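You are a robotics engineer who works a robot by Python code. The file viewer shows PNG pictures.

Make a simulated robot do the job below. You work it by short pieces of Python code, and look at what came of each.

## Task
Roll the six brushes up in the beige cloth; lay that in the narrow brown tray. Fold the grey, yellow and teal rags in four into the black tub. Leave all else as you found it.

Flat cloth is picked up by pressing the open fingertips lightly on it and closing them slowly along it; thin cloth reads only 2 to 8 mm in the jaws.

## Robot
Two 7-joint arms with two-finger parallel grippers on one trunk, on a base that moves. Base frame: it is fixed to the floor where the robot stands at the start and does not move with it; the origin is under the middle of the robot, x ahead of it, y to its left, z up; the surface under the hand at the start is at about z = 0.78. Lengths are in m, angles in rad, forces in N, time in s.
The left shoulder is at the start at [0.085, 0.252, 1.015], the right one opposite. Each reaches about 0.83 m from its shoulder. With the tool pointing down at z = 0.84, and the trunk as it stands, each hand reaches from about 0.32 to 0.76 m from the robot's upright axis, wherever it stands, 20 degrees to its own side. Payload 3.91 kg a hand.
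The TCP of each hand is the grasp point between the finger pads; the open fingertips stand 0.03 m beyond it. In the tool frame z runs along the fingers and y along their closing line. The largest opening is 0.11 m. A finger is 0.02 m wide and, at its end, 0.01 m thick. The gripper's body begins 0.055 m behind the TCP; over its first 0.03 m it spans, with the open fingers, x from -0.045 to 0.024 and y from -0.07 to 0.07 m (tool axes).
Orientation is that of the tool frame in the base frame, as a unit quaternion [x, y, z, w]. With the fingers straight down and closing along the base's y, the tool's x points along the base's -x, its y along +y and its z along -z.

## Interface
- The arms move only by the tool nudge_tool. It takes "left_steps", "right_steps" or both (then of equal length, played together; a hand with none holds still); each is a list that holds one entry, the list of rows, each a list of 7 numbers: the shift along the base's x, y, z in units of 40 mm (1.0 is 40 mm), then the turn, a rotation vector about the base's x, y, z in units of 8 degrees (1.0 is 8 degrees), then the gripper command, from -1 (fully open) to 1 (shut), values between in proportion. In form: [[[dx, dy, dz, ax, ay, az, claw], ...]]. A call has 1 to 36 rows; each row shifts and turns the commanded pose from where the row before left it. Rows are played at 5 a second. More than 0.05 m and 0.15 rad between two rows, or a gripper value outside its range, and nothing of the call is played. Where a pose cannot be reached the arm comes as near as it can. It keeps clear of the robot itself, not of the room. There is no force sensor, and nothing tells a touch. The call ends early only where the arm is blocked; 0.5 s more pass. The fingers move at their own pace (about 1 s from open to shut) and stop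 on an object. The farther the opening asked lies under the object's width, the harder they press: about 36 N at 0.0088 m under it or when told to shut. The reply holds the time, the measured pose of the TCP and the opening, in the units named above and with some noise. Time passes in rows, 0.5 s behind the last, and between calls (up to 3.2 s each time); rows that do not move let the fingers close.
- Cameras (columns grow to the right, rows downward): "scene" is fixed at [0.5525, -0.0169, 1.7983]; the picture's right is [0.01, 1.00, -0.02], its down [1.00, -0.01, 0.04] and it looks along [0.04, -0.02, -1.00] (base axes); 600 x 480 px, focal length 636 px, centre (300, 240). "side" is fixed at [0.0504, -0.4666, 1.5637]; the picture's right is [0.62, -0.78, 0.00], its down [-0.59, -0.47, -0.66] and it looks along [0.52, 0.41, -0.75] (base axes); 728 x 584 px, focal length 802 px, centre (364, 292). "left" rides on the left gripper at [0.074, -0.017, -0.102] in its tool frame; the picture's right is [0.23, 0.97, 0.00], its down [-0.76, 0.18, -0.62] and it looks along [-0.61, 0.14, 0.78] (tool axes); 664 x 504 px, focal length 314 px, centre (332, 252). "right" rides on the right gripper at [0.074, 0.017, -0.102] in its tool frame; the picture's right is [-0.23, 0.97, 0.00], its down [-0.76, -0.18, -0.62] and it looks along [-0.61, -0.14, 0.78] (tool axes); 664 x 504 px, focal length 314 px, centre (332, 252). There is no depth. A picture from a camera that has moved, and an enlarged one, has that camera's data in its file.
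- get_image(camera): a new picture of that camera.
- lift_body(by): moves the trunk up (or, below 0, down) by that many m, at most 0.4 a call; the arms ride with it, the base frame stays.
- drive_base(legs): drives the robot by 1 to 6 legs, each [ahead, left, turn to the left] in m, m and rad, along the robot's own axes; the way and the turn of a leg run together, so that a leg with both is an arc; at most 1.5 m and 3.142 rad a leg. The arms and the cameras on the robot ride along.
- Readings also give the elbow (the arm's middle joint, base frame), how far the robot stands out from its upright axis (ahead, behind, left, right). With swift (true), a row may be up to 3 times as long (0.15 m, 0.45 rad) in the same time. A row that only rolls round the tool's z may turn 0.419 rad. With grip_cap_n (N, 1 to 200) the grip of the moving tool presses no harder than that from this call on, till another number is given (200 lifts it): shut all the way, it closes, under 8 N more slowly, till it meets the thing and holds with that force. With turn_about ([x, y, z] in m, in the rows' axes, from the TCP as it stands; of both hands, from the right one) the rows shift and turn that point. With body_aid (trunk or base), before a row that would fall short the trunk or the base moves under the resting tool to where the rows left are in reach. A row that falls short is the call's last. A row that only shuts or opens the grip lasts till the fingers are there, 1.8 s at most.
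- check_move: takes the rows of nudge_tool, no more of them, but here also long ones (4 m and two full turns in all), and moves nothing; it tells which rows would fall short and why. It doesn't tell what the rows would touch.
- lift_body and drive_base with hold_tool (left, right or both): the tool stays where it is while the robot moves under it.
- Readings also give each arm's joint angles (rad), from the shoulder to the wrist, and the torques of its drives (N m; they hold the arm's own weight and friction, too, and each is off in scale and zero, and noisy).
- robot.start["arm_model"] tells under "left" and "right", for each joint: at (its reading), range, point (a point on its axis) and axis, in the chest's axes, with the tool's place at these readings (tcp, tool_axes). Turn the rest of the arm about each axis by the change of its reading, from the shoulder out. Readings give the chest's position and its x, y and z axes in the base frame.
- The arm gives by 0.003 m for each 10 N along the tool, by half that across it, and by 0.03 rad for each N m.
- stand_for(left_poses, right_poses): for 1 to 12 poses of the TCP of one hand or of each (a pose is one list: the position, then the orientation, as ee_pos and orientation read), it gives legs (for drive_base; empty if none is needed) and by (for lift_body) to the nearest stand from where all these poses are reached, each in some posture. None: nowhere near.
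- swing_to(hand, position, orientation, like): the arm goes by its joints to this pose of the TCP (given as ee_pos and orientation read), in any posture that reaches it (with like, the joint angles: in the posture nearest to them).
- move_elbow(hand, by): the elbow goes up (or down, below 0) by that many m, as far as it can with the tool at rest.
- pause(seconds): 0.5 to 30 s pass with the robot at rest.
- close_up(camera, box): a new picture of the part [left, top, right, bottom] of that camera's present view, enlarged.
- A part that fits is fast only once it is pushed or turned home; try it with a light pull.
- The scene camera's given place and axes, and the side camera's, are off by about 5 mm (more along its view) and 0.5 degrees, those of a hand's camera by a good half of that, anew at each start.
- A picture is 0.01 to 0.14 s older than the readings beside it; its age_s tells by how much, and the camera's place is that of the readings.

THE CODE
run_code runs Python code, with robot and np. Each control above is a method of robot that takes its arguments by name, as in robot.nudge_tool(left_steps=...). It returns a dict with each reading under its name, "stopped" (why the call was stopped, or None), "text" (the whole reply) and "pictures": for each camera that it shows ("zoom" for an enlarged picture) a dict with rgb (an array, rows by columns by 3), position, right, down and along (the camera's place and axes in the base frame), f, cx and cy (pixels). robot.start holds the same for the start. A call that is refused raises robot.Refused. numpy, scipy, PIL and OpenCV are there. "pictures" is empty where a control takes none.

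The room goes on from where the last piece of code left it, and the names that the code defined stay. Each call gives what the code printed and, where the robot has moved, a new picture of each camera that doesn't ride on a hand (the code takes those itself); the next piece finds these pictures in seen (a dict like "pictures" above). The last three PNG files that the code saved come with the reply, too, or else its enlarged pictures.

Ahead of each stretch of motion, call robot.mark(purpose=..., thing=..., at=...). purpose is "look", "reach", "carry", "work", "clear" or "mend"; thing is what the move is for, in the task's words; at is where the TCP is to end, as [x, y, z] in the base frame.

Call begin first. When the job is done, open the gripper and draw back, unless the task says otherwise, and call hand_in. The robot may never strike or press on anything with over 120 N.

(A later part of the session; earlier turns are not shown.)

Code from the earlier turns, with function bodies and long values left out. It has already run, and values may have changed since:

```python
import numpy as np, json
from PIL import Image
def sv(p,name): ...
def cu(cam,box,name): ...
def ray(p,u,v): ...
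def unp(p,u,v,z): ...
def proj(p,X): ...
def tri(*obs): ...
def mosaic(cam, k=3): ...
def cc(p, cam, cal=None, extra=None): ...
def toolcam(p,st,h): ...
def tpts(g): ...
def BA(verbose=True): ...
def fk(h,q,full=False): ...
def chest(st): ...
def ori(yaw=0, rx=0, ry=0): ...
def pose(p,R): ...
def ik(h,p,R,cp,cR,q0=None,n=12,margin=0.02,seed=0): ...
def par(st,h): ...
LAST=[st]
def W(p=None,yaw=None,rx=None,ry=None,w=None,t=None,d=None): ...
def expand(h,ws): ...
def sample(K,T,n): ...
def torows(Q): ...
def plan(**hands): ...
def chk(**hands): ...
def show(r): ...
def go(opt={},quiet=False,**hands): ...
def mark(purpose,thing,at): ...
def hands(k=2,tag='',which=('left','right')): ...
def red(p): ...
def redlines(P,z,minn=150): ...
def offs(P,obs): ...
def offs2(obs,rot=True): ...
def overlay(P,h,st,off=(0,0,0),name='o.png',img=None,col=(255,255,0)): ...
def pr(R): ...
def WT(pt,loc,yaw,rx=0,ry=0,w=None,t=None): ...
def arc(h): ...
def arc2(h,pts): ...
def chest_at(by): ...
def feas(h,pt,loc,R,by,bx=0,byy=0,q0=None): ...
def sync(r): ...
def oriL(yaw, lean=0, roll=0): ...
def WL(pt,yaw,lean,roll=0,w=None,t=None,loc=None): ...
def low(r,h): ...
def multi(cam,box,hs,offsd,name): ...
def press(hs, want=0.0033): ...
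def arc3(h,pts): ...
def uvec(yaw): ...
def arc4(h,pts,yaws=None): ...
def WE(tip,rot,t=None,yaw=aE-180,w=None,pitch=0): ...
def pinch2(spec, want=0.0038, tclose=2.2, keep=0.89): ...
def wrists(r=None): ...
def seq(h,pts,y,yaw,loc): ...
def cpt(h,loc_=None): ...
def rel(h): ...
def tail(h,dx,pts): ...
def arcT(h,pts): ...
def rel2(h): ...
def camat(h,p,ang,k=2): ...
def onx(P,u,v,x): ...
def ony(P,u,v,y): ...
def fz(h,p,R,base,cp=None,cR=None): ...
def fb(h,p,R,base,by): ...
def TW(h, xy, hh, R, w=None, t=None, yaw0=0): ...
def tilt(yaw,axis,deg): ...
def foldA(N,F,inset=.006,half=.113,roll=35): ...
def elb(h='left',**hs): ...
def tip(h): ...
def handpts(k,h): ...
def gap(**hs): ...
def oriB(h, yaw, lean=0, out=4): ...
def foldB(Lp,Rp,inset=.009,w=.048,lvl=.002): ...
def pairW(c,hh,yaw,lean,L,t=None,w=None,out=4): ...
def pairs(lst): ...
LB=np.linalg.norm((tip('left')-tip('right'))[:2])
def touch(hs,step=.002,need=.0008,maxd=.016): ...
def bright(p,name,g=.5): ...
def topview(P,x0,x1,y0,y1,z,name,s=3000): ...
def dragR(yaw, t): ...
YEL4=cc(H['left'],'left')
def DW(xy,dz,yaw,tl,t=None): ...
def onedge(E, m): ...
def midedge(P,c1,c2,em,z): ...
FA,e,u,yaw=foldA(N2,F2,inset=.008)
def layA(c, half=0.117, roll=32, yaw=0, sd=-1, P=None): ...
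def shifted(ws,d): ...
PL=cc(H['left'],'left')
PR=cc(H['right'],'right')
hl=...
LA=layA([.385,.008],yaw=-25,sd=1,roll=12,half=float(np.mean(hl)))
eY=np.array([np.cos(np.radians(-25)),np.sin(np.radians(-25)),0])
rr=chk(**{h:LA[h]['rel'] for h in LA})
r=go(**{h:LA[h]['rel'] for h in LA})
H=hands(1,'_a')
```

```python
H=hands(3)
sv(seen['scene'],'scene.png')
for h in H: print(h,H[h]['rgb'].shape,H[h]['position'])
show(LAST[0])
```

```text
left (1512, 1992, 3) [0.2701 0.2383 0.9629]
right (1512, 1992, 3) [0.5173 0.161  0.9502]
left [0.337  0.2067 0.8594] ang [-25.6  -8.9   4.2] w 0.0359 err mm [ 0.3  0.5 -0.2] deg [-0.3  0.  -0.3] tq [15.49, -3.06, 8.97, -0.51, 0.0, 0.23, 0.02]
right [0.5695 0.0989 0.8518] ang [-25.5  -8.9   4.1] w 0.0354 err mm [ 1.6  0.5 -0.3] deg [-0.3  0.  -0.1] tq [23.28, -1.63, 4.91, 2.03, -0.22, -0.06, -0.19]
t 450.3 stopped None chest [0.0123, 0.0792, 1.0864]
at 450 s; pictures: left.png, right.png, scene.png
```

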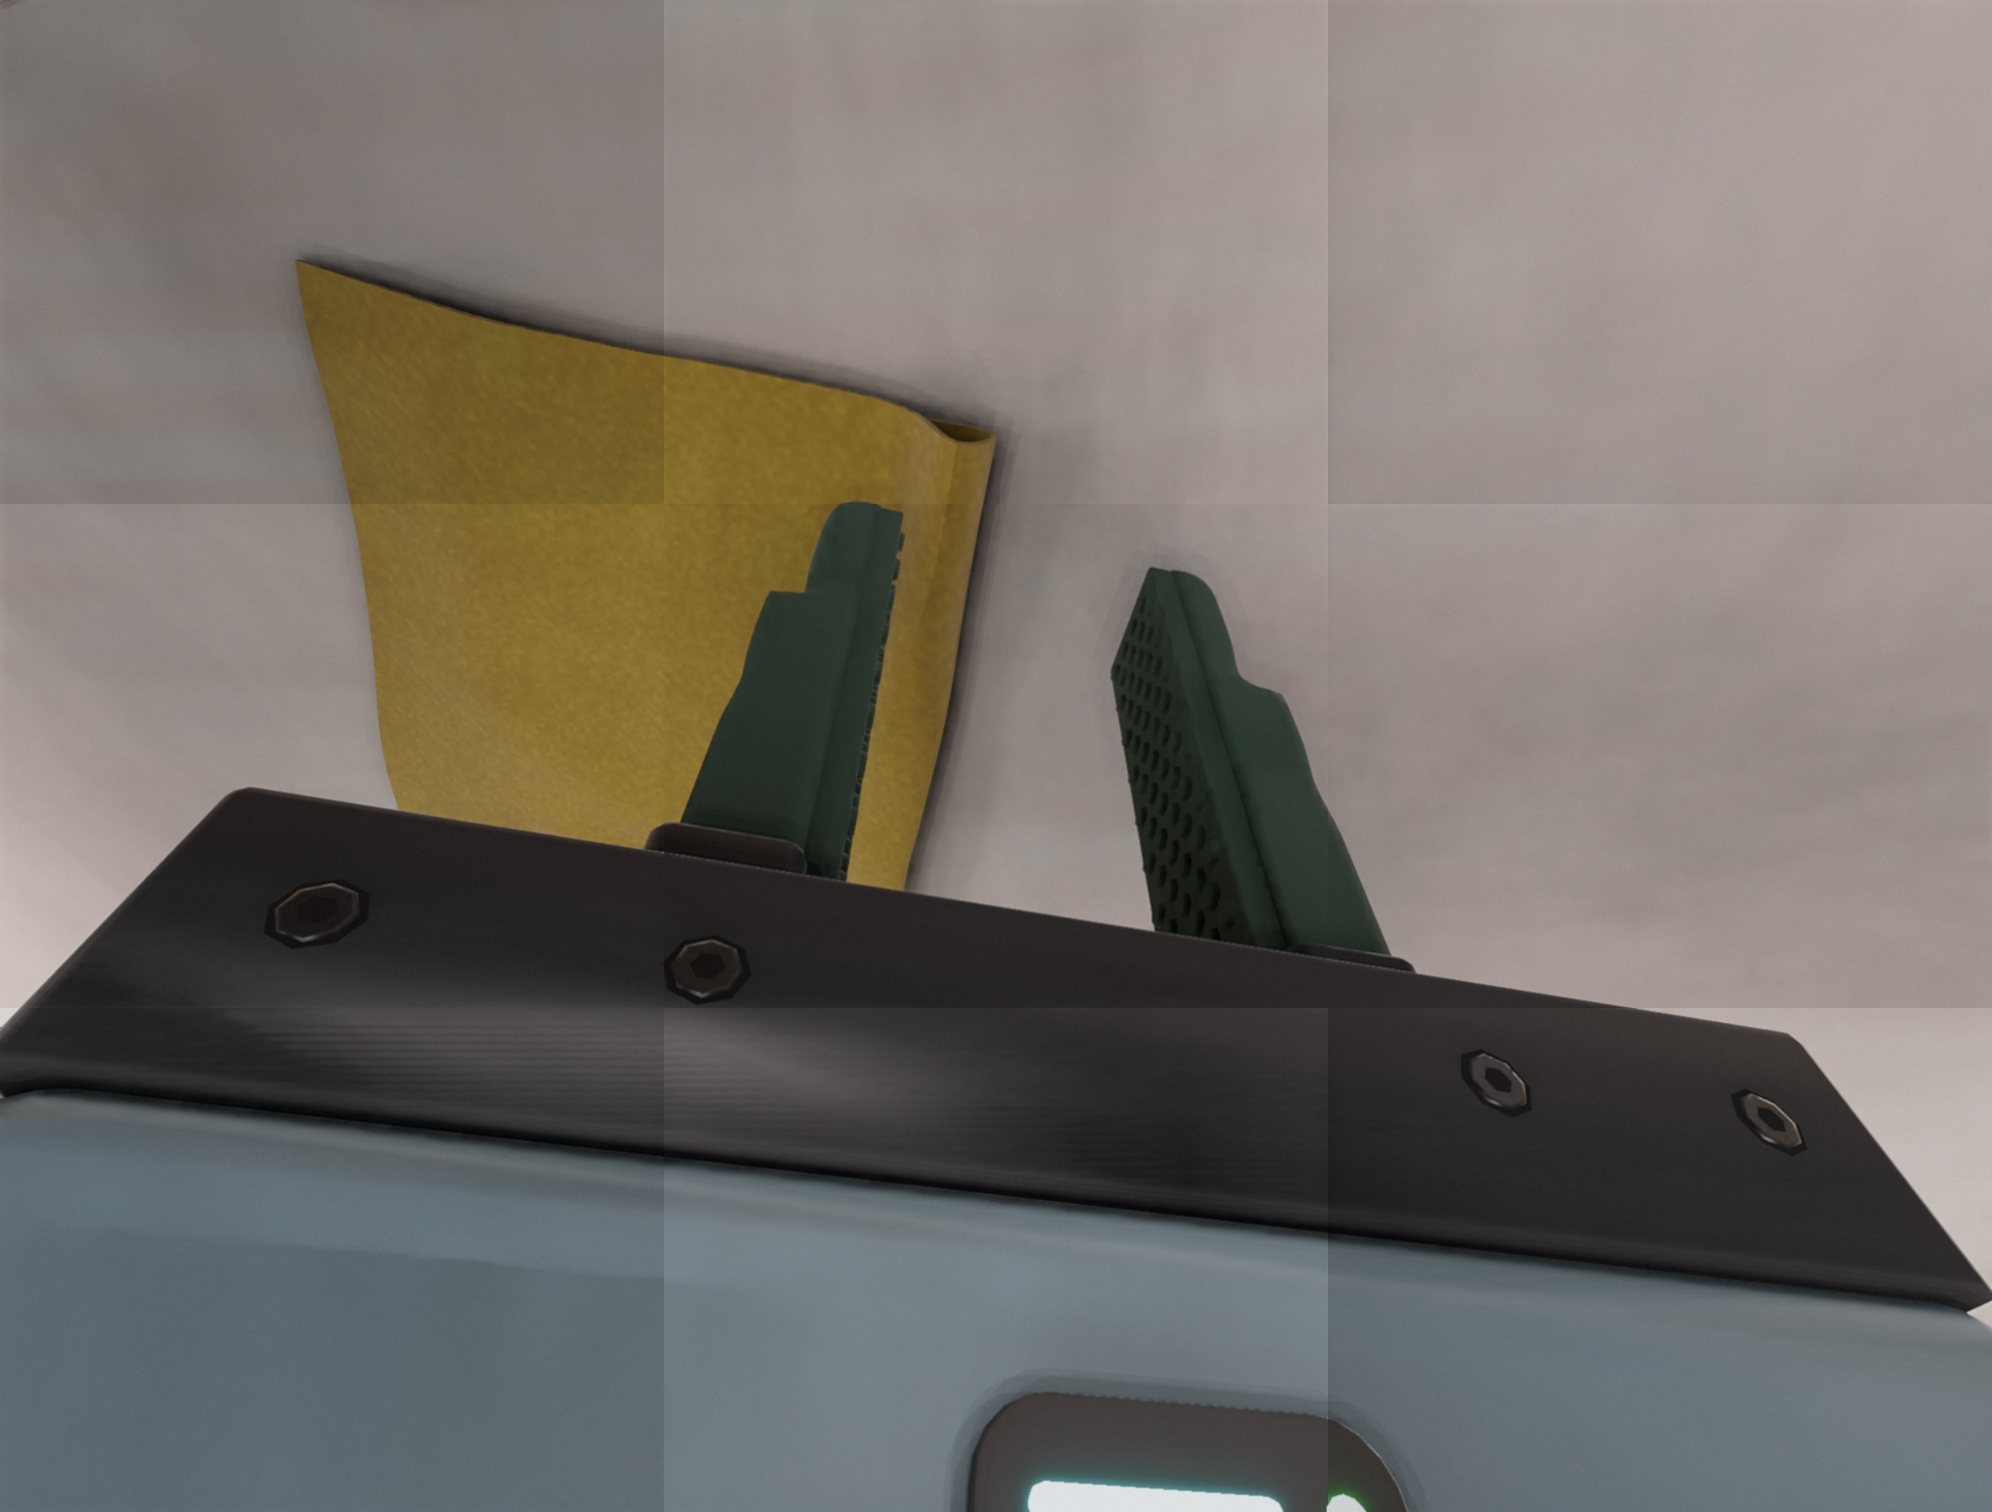

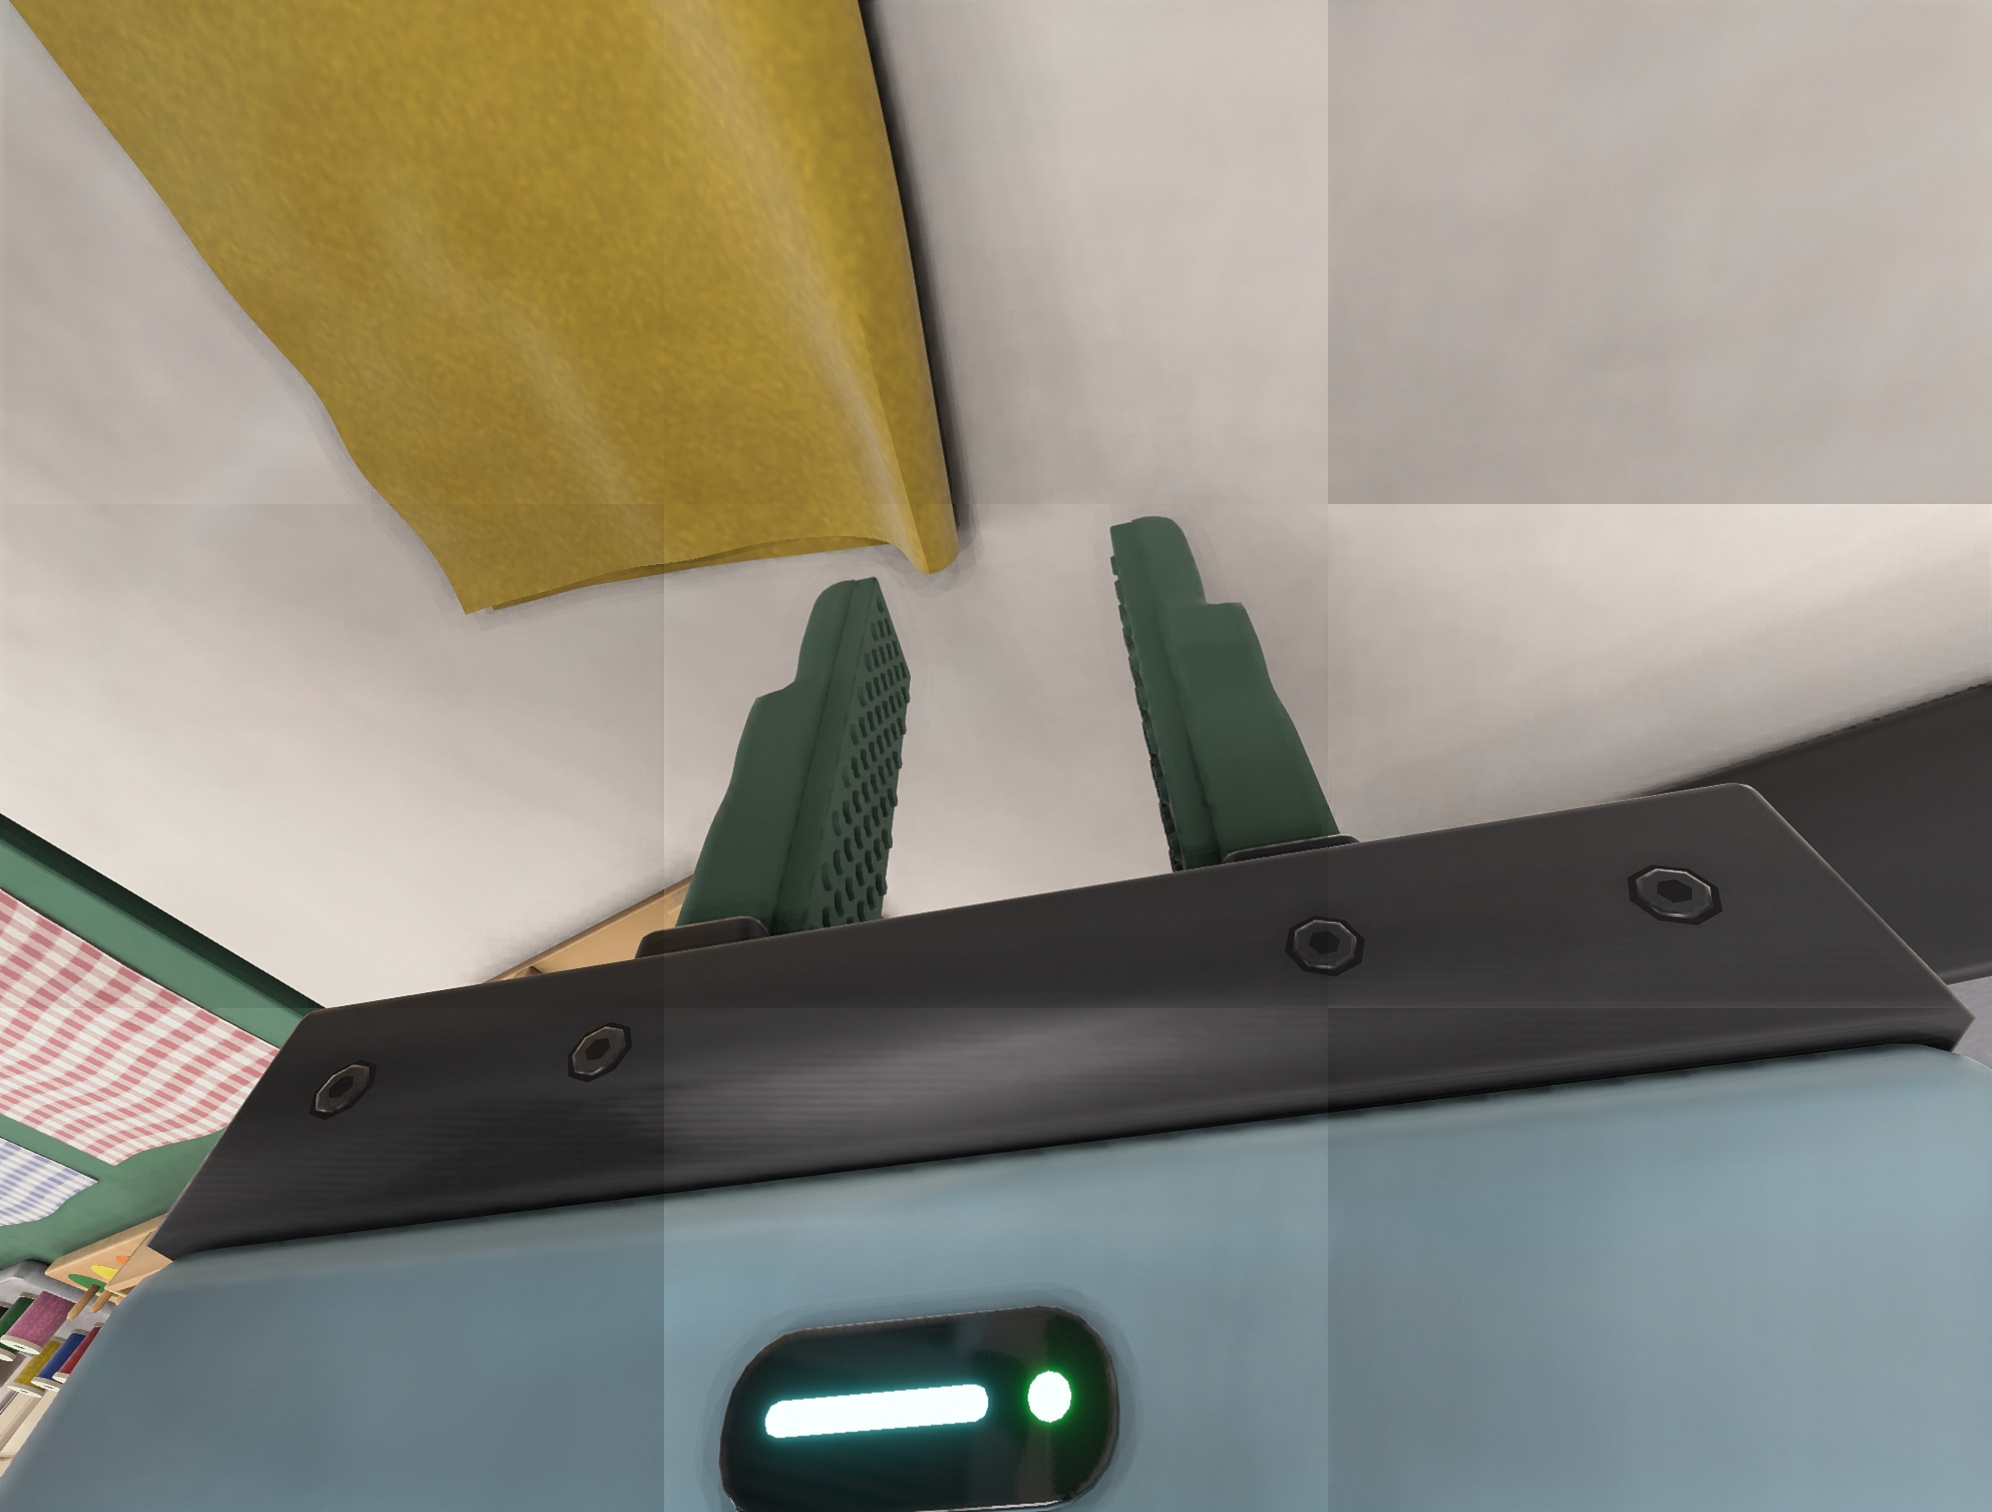

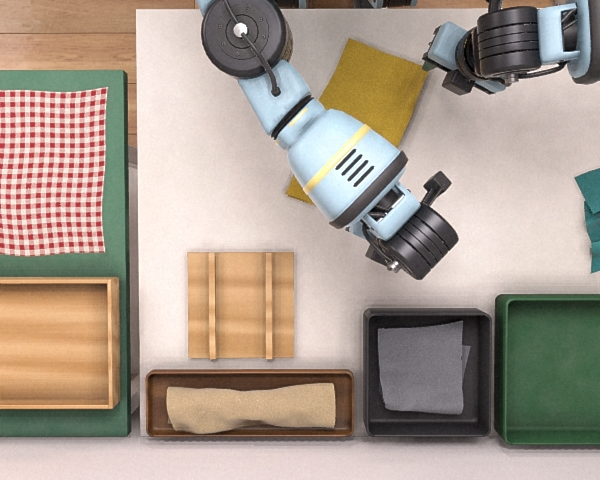

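```python
NR=unp(H['left'],297,260,.786);NL=unp(H['left'],995,437,.792)
FR=unp(H['right'],467,613,.780);FL=unp(H['right'],955,552,.786)
print(NR,NL,FR,FL)
for n,a,b in(('near',NR,NL),('far',FR,FL),('right',NR,FR),('left',NL,FL)):
    d=b-a;print(n,np.linalg.norm(d[:2]).round(4),np.degrees(np.arctan2(d[1],d[0])).round(1))
print('left cam right edge');
for uv in((325,390),(352,520),(372,650),(383,760),(398,805)):print(unp(H['left'],*uv,.786).round(4))
print('left cam left edge')
for uv in((975,570),(950,720),(905,888)):print(unp(H['left'],*uv,.792).round(4))
print('right cam right edge')
for uv in((350,450),(300,370),(180,220),(10,0)):print(unp(H['right'],*uv,.780).round(4))
print('right cam left edge')
for uv in((925,380),(895,170),(860,0)):print(unp(H['right'],*uv,.786).round(4))
S=seen['scene']
for uv in((349,39),(428,67),(288,195)):print('scene',unp(S,*uv,.782).round(4))
```

```text
[0.2654 0.069  0.786 ] [0.3178 0.1981 0.792 ] [ 0.5149 -0.0387  0.78  ] [0.5666 0.0759 0.786 ]
near 0.1394 67.9
far 0.1257 65.7
right 0.2717 -23.3
left 0.2773 -26.2
left cam right edge
[0.2881 0.0586 0.786 ]
[0.315 0.046 0.786]
[0.347  0.0288 0.786 ]
[0.3796 0.0094 0.786 ]
[0.395  0.0039 0.786 ]
left cam left edge
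[0.3431 0.1887 0.792 ]
[0.3779 0.175  0.792 ]
[0.4283 0.1505 0.792 ]
right cam right edge
[ 0.4767 -0.0231  0.78  ]
[ 0.4618 -0.0152  0.78  ]
[ 0.4342 -0.0069  0.78  ]
[0.402  0.0039 0.78  ]
right cam left edge
[0.5378 0.0931 0.786 ]
[0.5111 0.1103 0.786 ]
[0.4928 0.1202 0.786 ]
scene [0.2717 0.0464 0.782 ]
scene [0.3171 0.1706 0.782 ]
scene [ 0.5166 -0.0524  0.782 ]
at 450 s; pictures: none, as the robot has not moved
```

```python
Lp=np.array([.4466,.142]);Rp=np.array([.385,.008])
uB=(Lp-Rp)/np.linalg.norm(Lp-Rp)
FB,yB=foldB(Lp-uB*.003,Rp+uB*.006);print(yB)
for h in FB:print(h,FB[h]['pre'])
def tt(ws,t):return [dict(w,t=t) for w in ws]
mv={'left':[W([.385,.205,.868],yaw=-65,rx=-4,ry=0,w=.044,t=1.2)]+tt(FB['left']['pre'],1.4),
    'right':[W([.485,.01,.865],yaw=20,rx=0,ry=0,w=.044,t=1.2)]+tt(FB['right']['pre'],1.4)}
chk(**mv); gap(**mv); elb(**mv)
```

```text
-24.68831240341848
left [{'p': array([0.4425, 0.133 , 0.8499]), 'yaw': np.float64(-114.74138619754682), 'rx': np.float64(-3.633857740543711), 'ry': np.float64(1.672970968401866), 'w': 0.048, 't': None, 'd': None}]
right [{'p': array([0.3904, 0.0197, 0.8424]), 'yaw': np.float64(65.25861380245316), 'rx': np.float64(3.633857740543711), 'ry': np.float64(-1.6729709684018599), 'w': 0.048, 't': None, 'd': None}]
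16 rows: every row is in reach
hand gap min 0.039 at 16 of 17
left elbow y max 0.534 end [0.348 0.433 1.091] z min 1.091 wrist y max 0.235
at 450 s; pictures: scene, side
```

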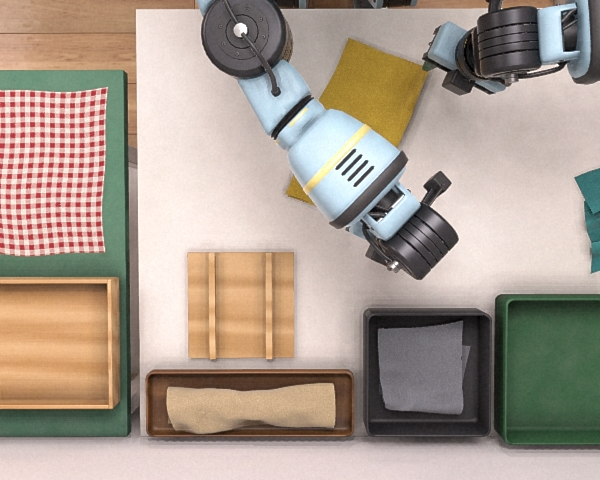

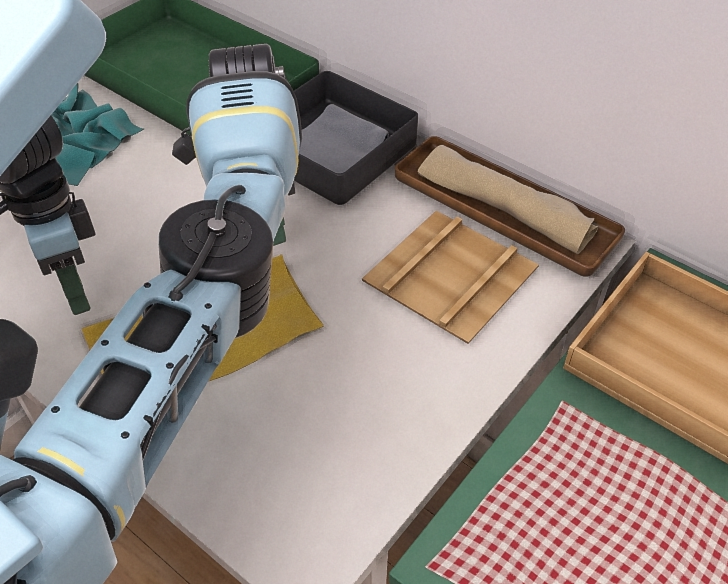

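```python
print('old LB',LB)
mark('reach','yellow rag',[.4425,.133,.82])
r=go(**mv)
H=hands(3)
for h in H:
    Q,_=plan(**{h:FB[h]['down']});k=Q[h][-1]
    st={h+'_orientation':ori(*k[3:6]).as_quat(),h+'_ee_pos':k[:3]+[0,0,.003],h+'_grip_width':k[6]}
    overlay(H[h],h,st,name=h+'.png',col=(255,0,0))
```

```text
old LB 0.11056441965022826
left [0.4426 0.1335 0.8497] ang [-114.9   -3.6    1.9] w 0.0478 err mm [ 0.1  0.5 -0.2] deg [ 0.1  0.3 -0.2] tq [19.44, -2.45, 10.11, -0.66, -0.04, 0.07, -0.02]
right [0.3916 0.0203 0.8416] ang [65.1  3.7 -1.9] w 0.0475 err mm [ 1.2  0.6 -0.8] deg [ 0.  -0.2 -0.2] tq [17.67, -1.23, 8.9, 2.01, -0.1, 0.02, -0.21]
t 453.9 stopped None chest [0.0121, 0.0795, 1.087]
at 454 s; pictures: scene, side, left.png, right.png
```

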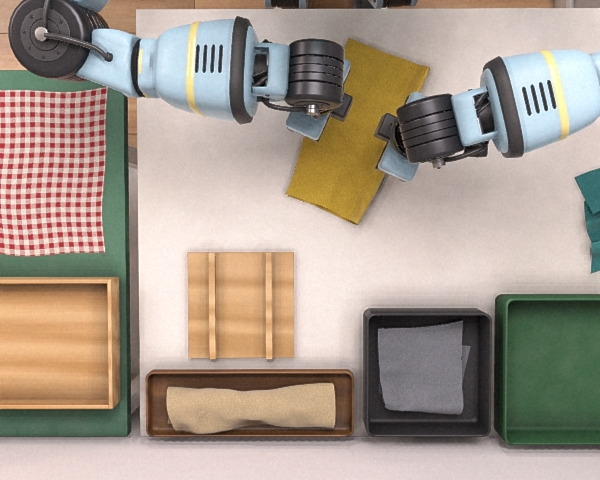

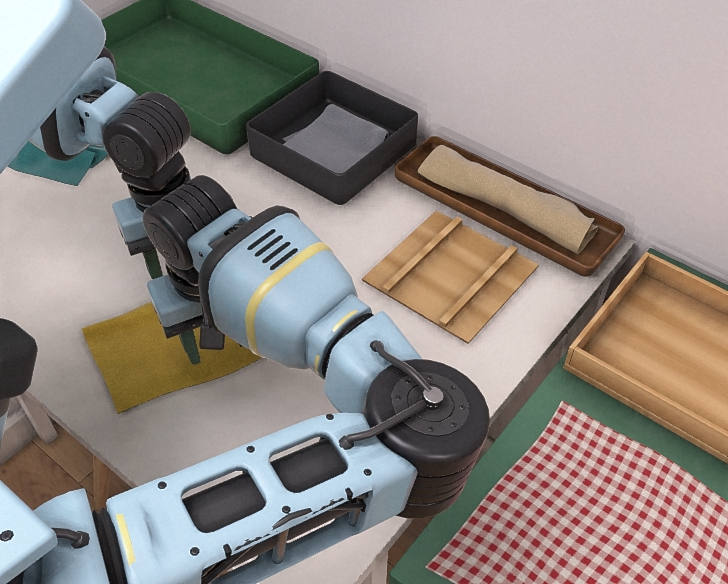

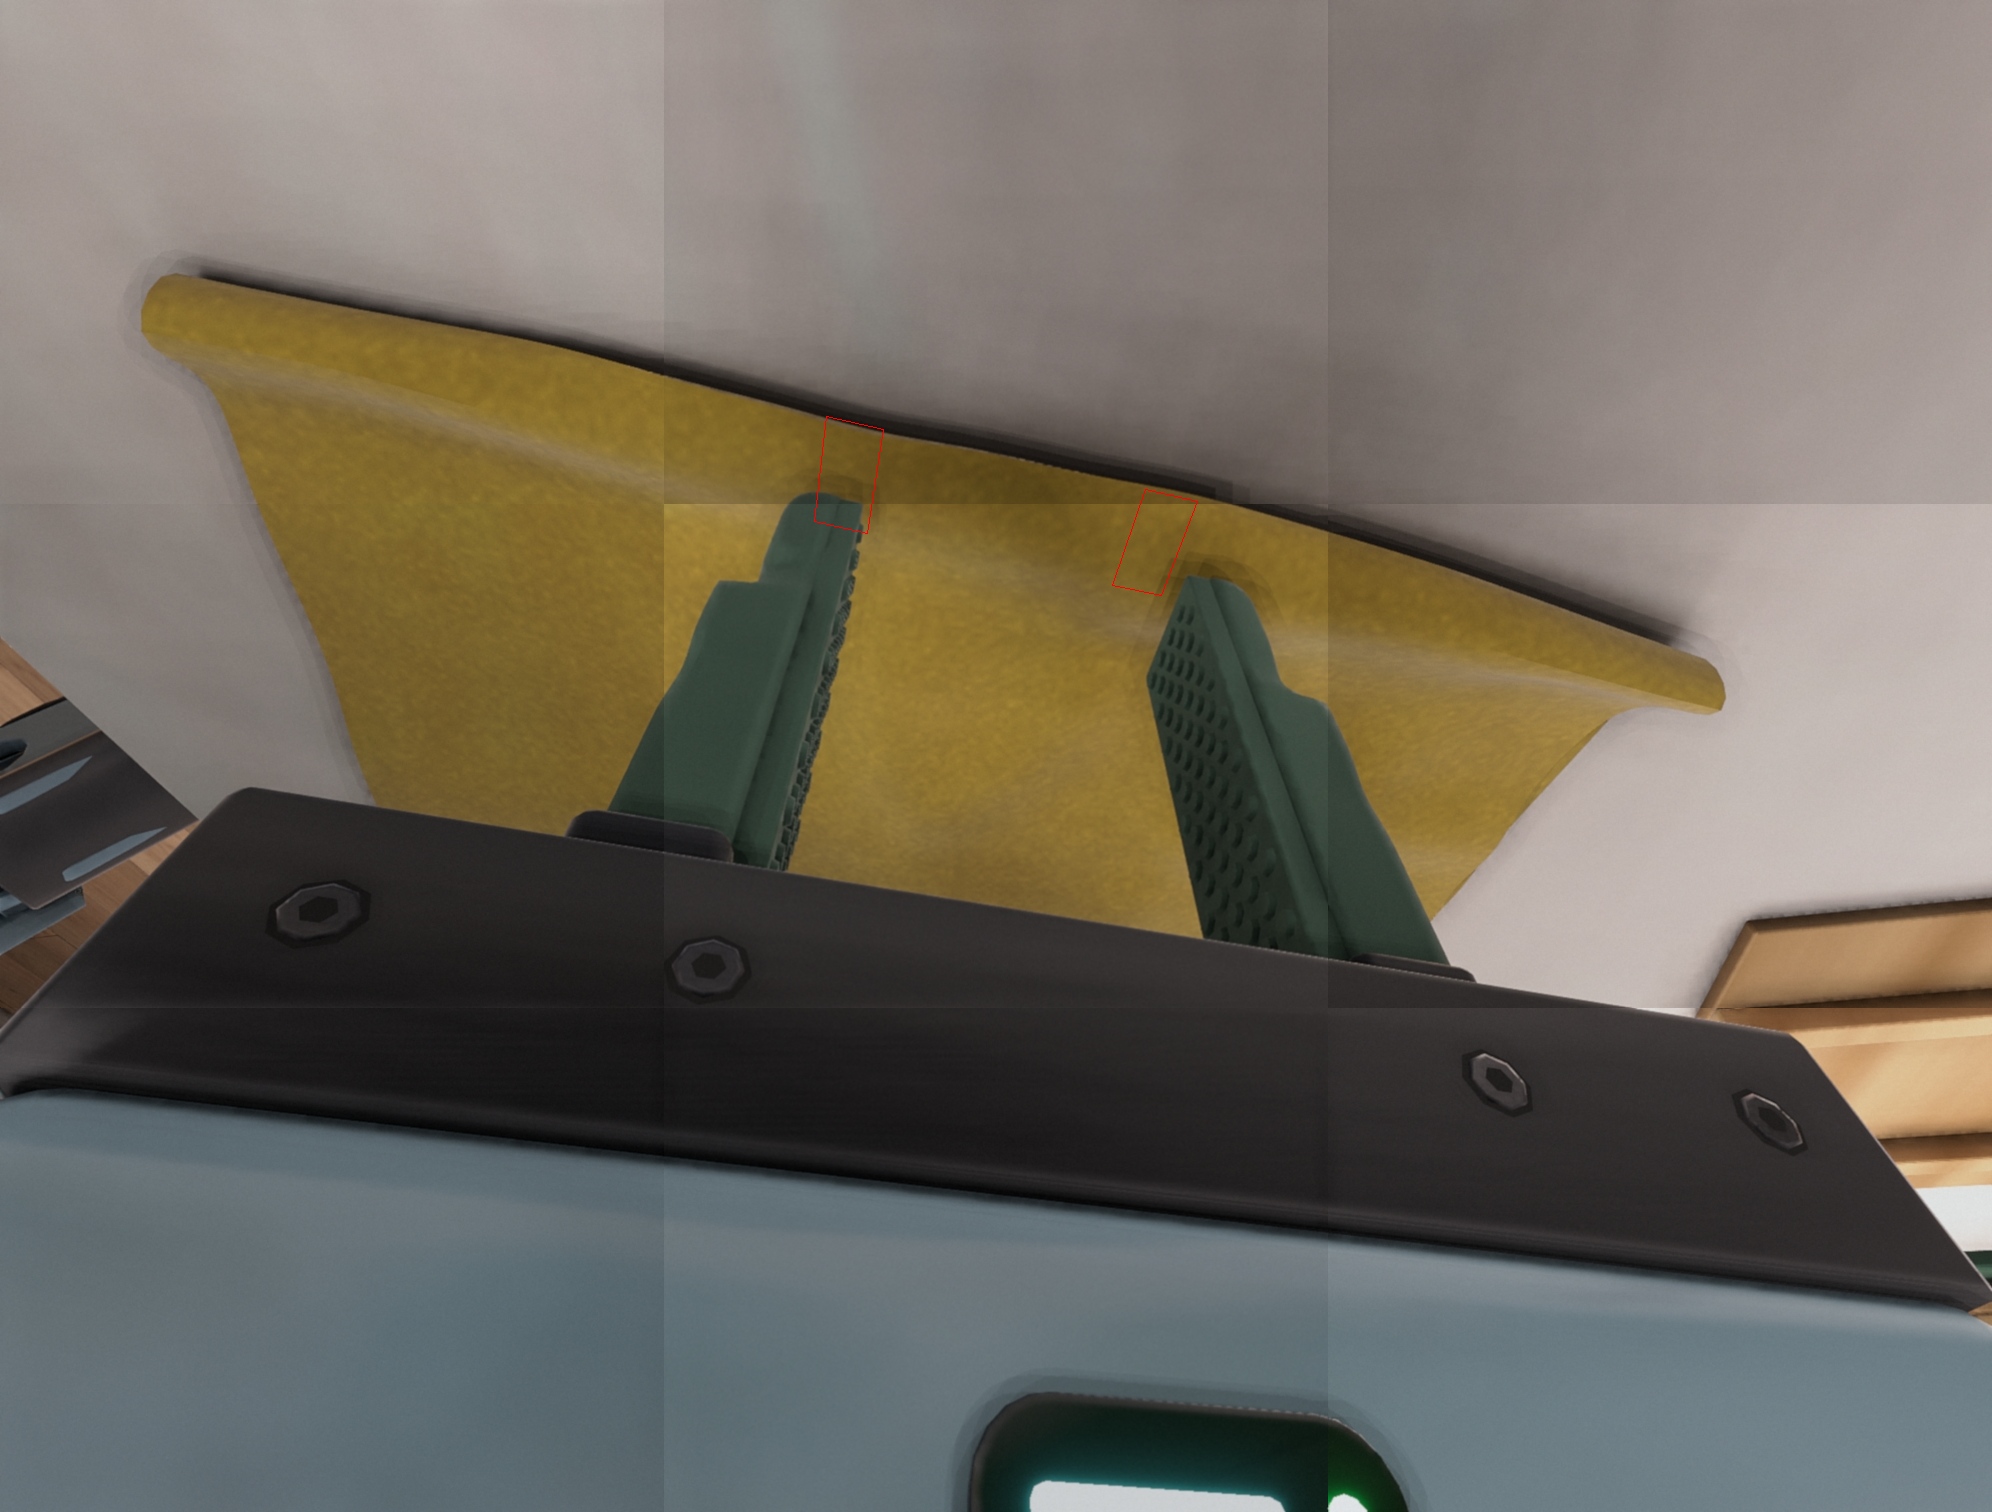

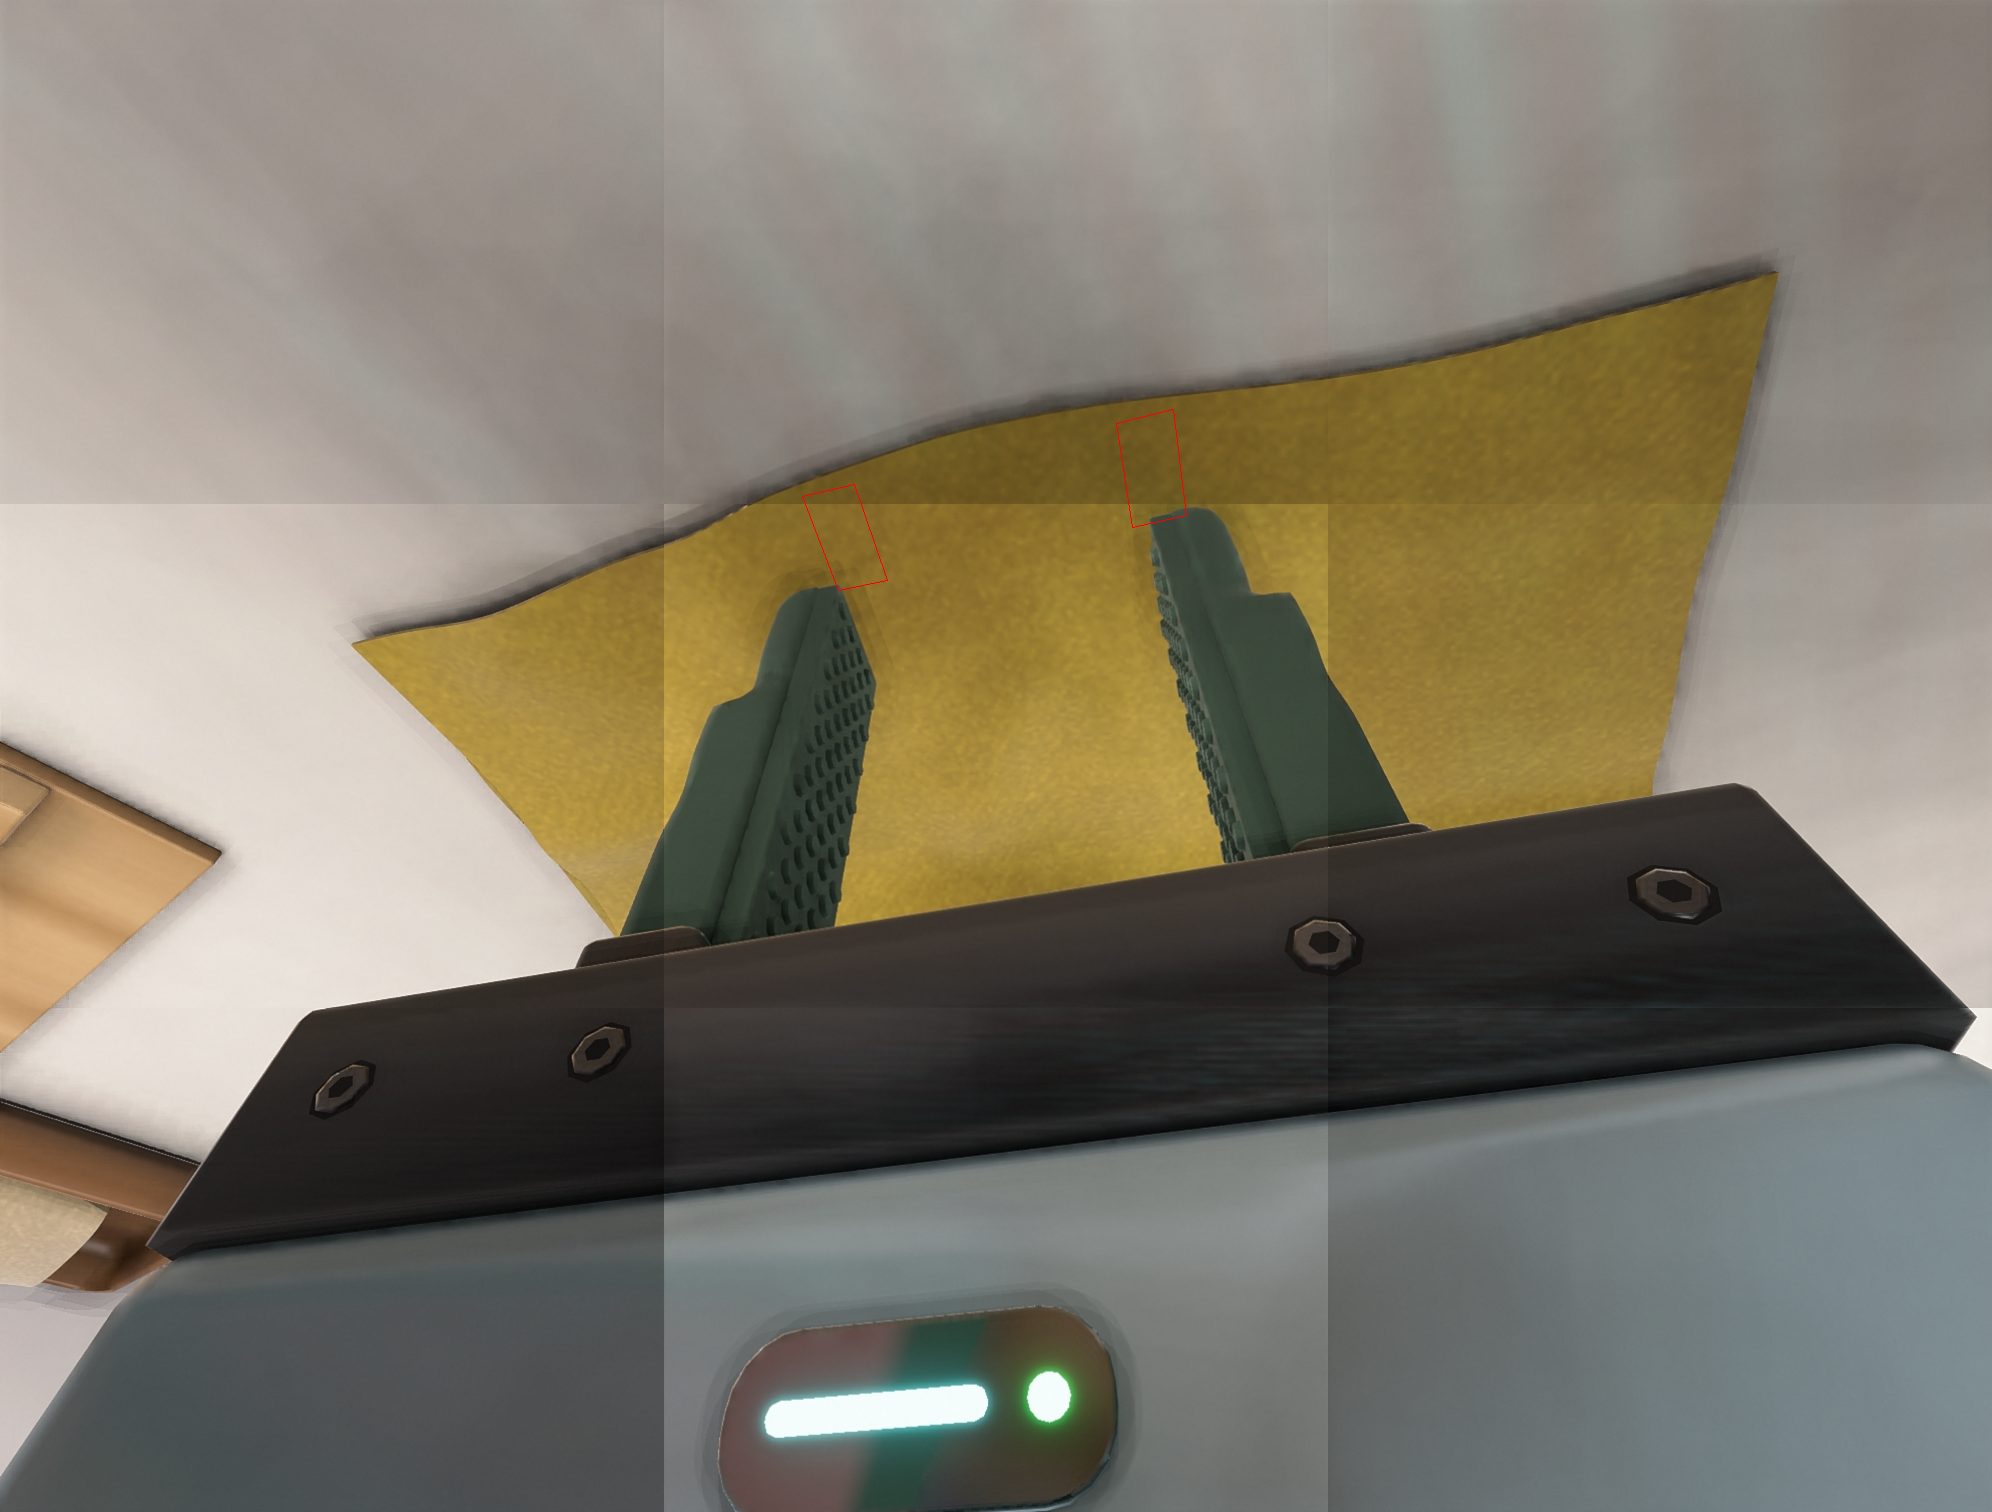

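```python
P=cu('right',[170,90,480,280],'a.png')
a=P['rgb'].astype(float).sum(2)
from scipy.ndimage import gaussian_filter
g=gaussian_filter(a,3);m=(P['rgb'][...,0].astype(int)-P['rgb'][...,2]>50)
lo,hi=np.percentile(g[m],[2,98]);Image.fromarray((np.clip((g-lo)/(hi-lo),0,1)*255).astype('u1')).save('b.png')
P2=cu('scene',[260,20,450,240],'c.png')
print(type(YEL4), YEL4.keys() if isinstance(YEL4,dict) else '')
```

```text
<class 'dict'> dict_keys(['position', 'right', 'down', 'along', 'f', 'cx', 'cy', 'age_s', 'rgb'])
at 454 s; pictures: a.png, b.png, c.png
```

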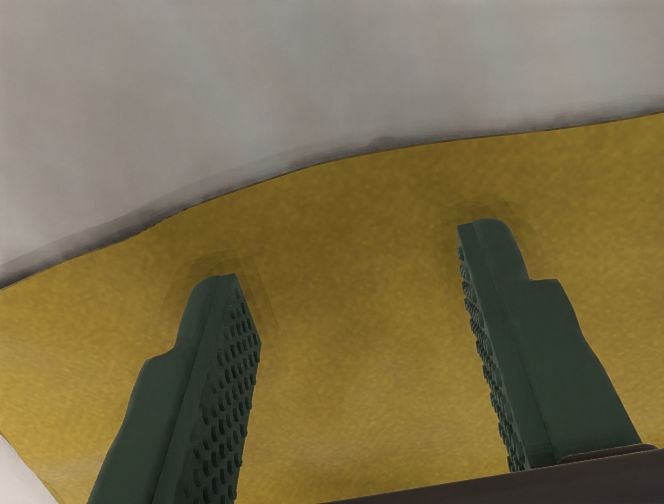

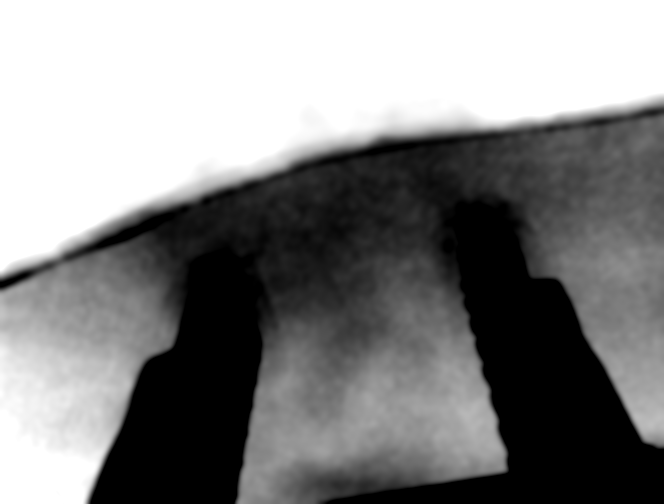

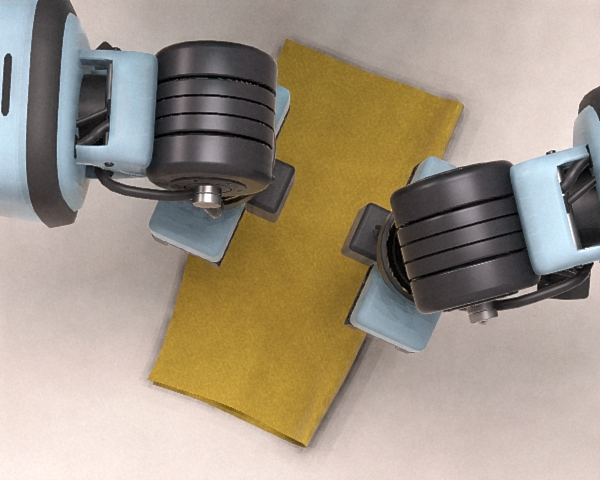

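```python
topview(YEL4,.2,.66,-.1,.42,.781,'a.png',s=2000)
topview(H['right'],.24,.6,-.08,.23,.780,'b.png',s=3000)
topview(H['left'],.24,.6,-.08,.23,.790,'c.png',s=3000)
```

```text
at 454 s; pictures: a.png, b.png, c.png
```

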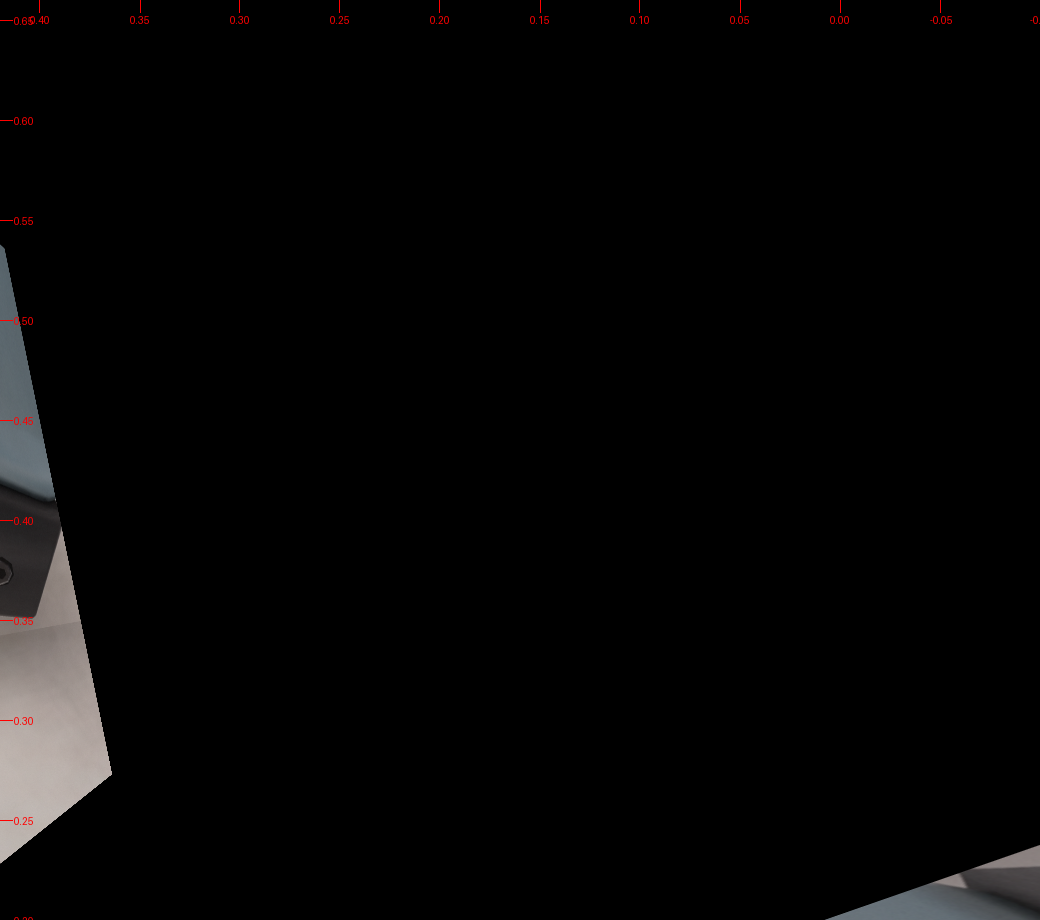

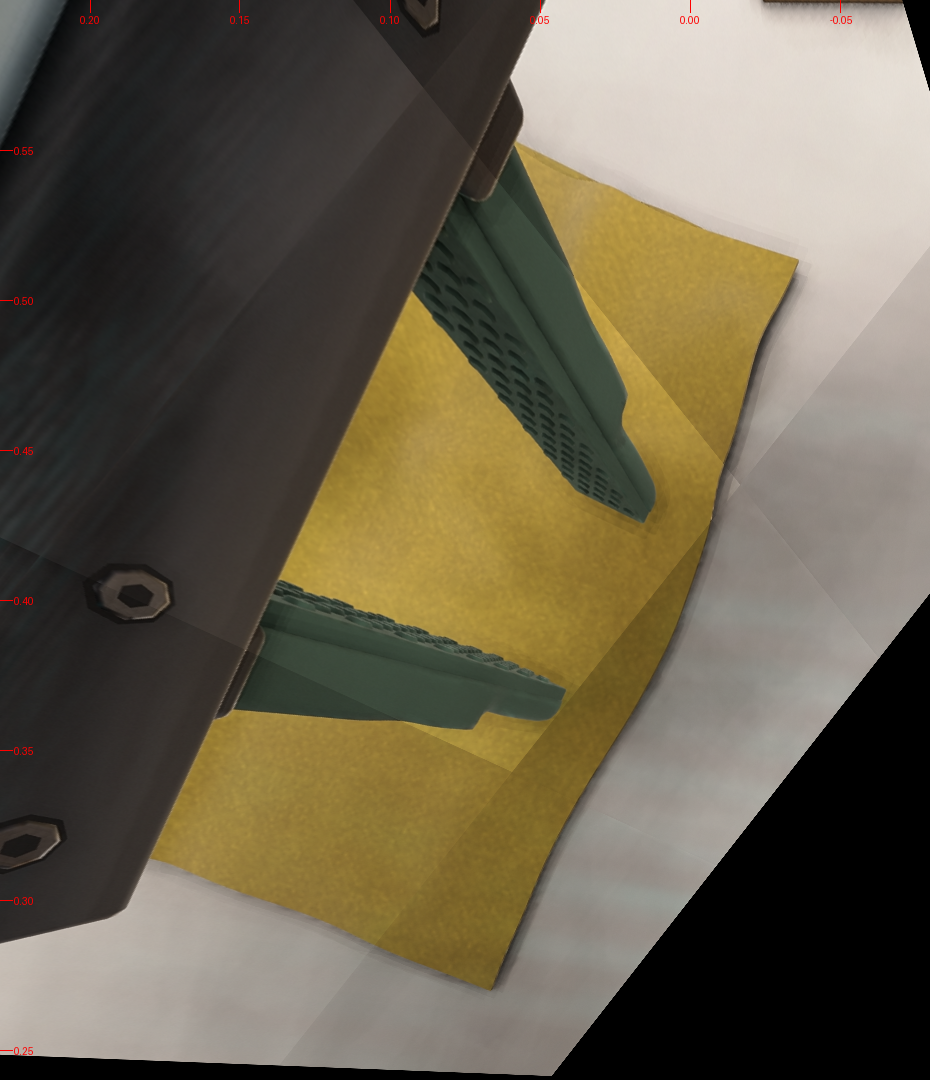

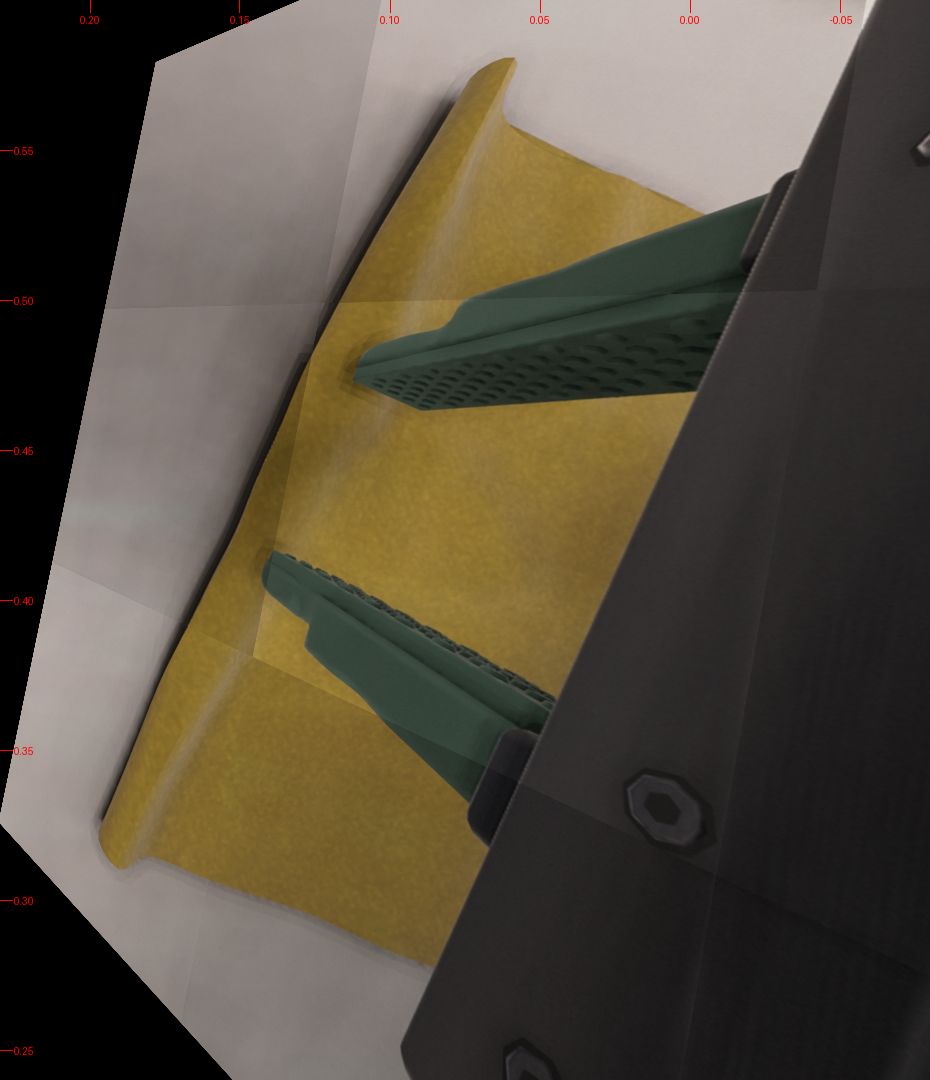

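```python
eB=np.array([uB[1],-uB[0]])
FB,yB=foldB(Lp-uB*.003+eB*.003,Rp+uB*.014+eB*.003)
mv={h:FB[h]['down'] for h in FB}
chk(**mv);gap(**mv)
mark('reach','yellow rag',FB['left']['down'][-1]['p'])
r=go(**mv)
H=hands(1)
```

```text
6 rows: every row is in reach
hand gap min 0.031 at 4 of 7
left [0.4455 0.1314 0.817 ] ang [-114.8   -3.7    1.5] w 0.0478 err mm [ 0.3 -0.3  2.6] deg [-0.  -0.2 -0.1] tq [17.19, -2.99, 7.98, -0.39, 0.23, 0.07, -0.02]
right [0.3979 0.0265 0.8082] ang [64.9  3.6 -1.9] w 0.0475 err mm [1.4 0.8 1.3] deg [ 0.  -0.2 -0.3] tq [16.94, -2.3, 7.76, 2.34, -0.19, 0.06, -0.21]
t 455.4 stopped None chest [0.0118, 0.0794, 1.086]
at 455 s; pictures: scene, side, left.png, right.png
```

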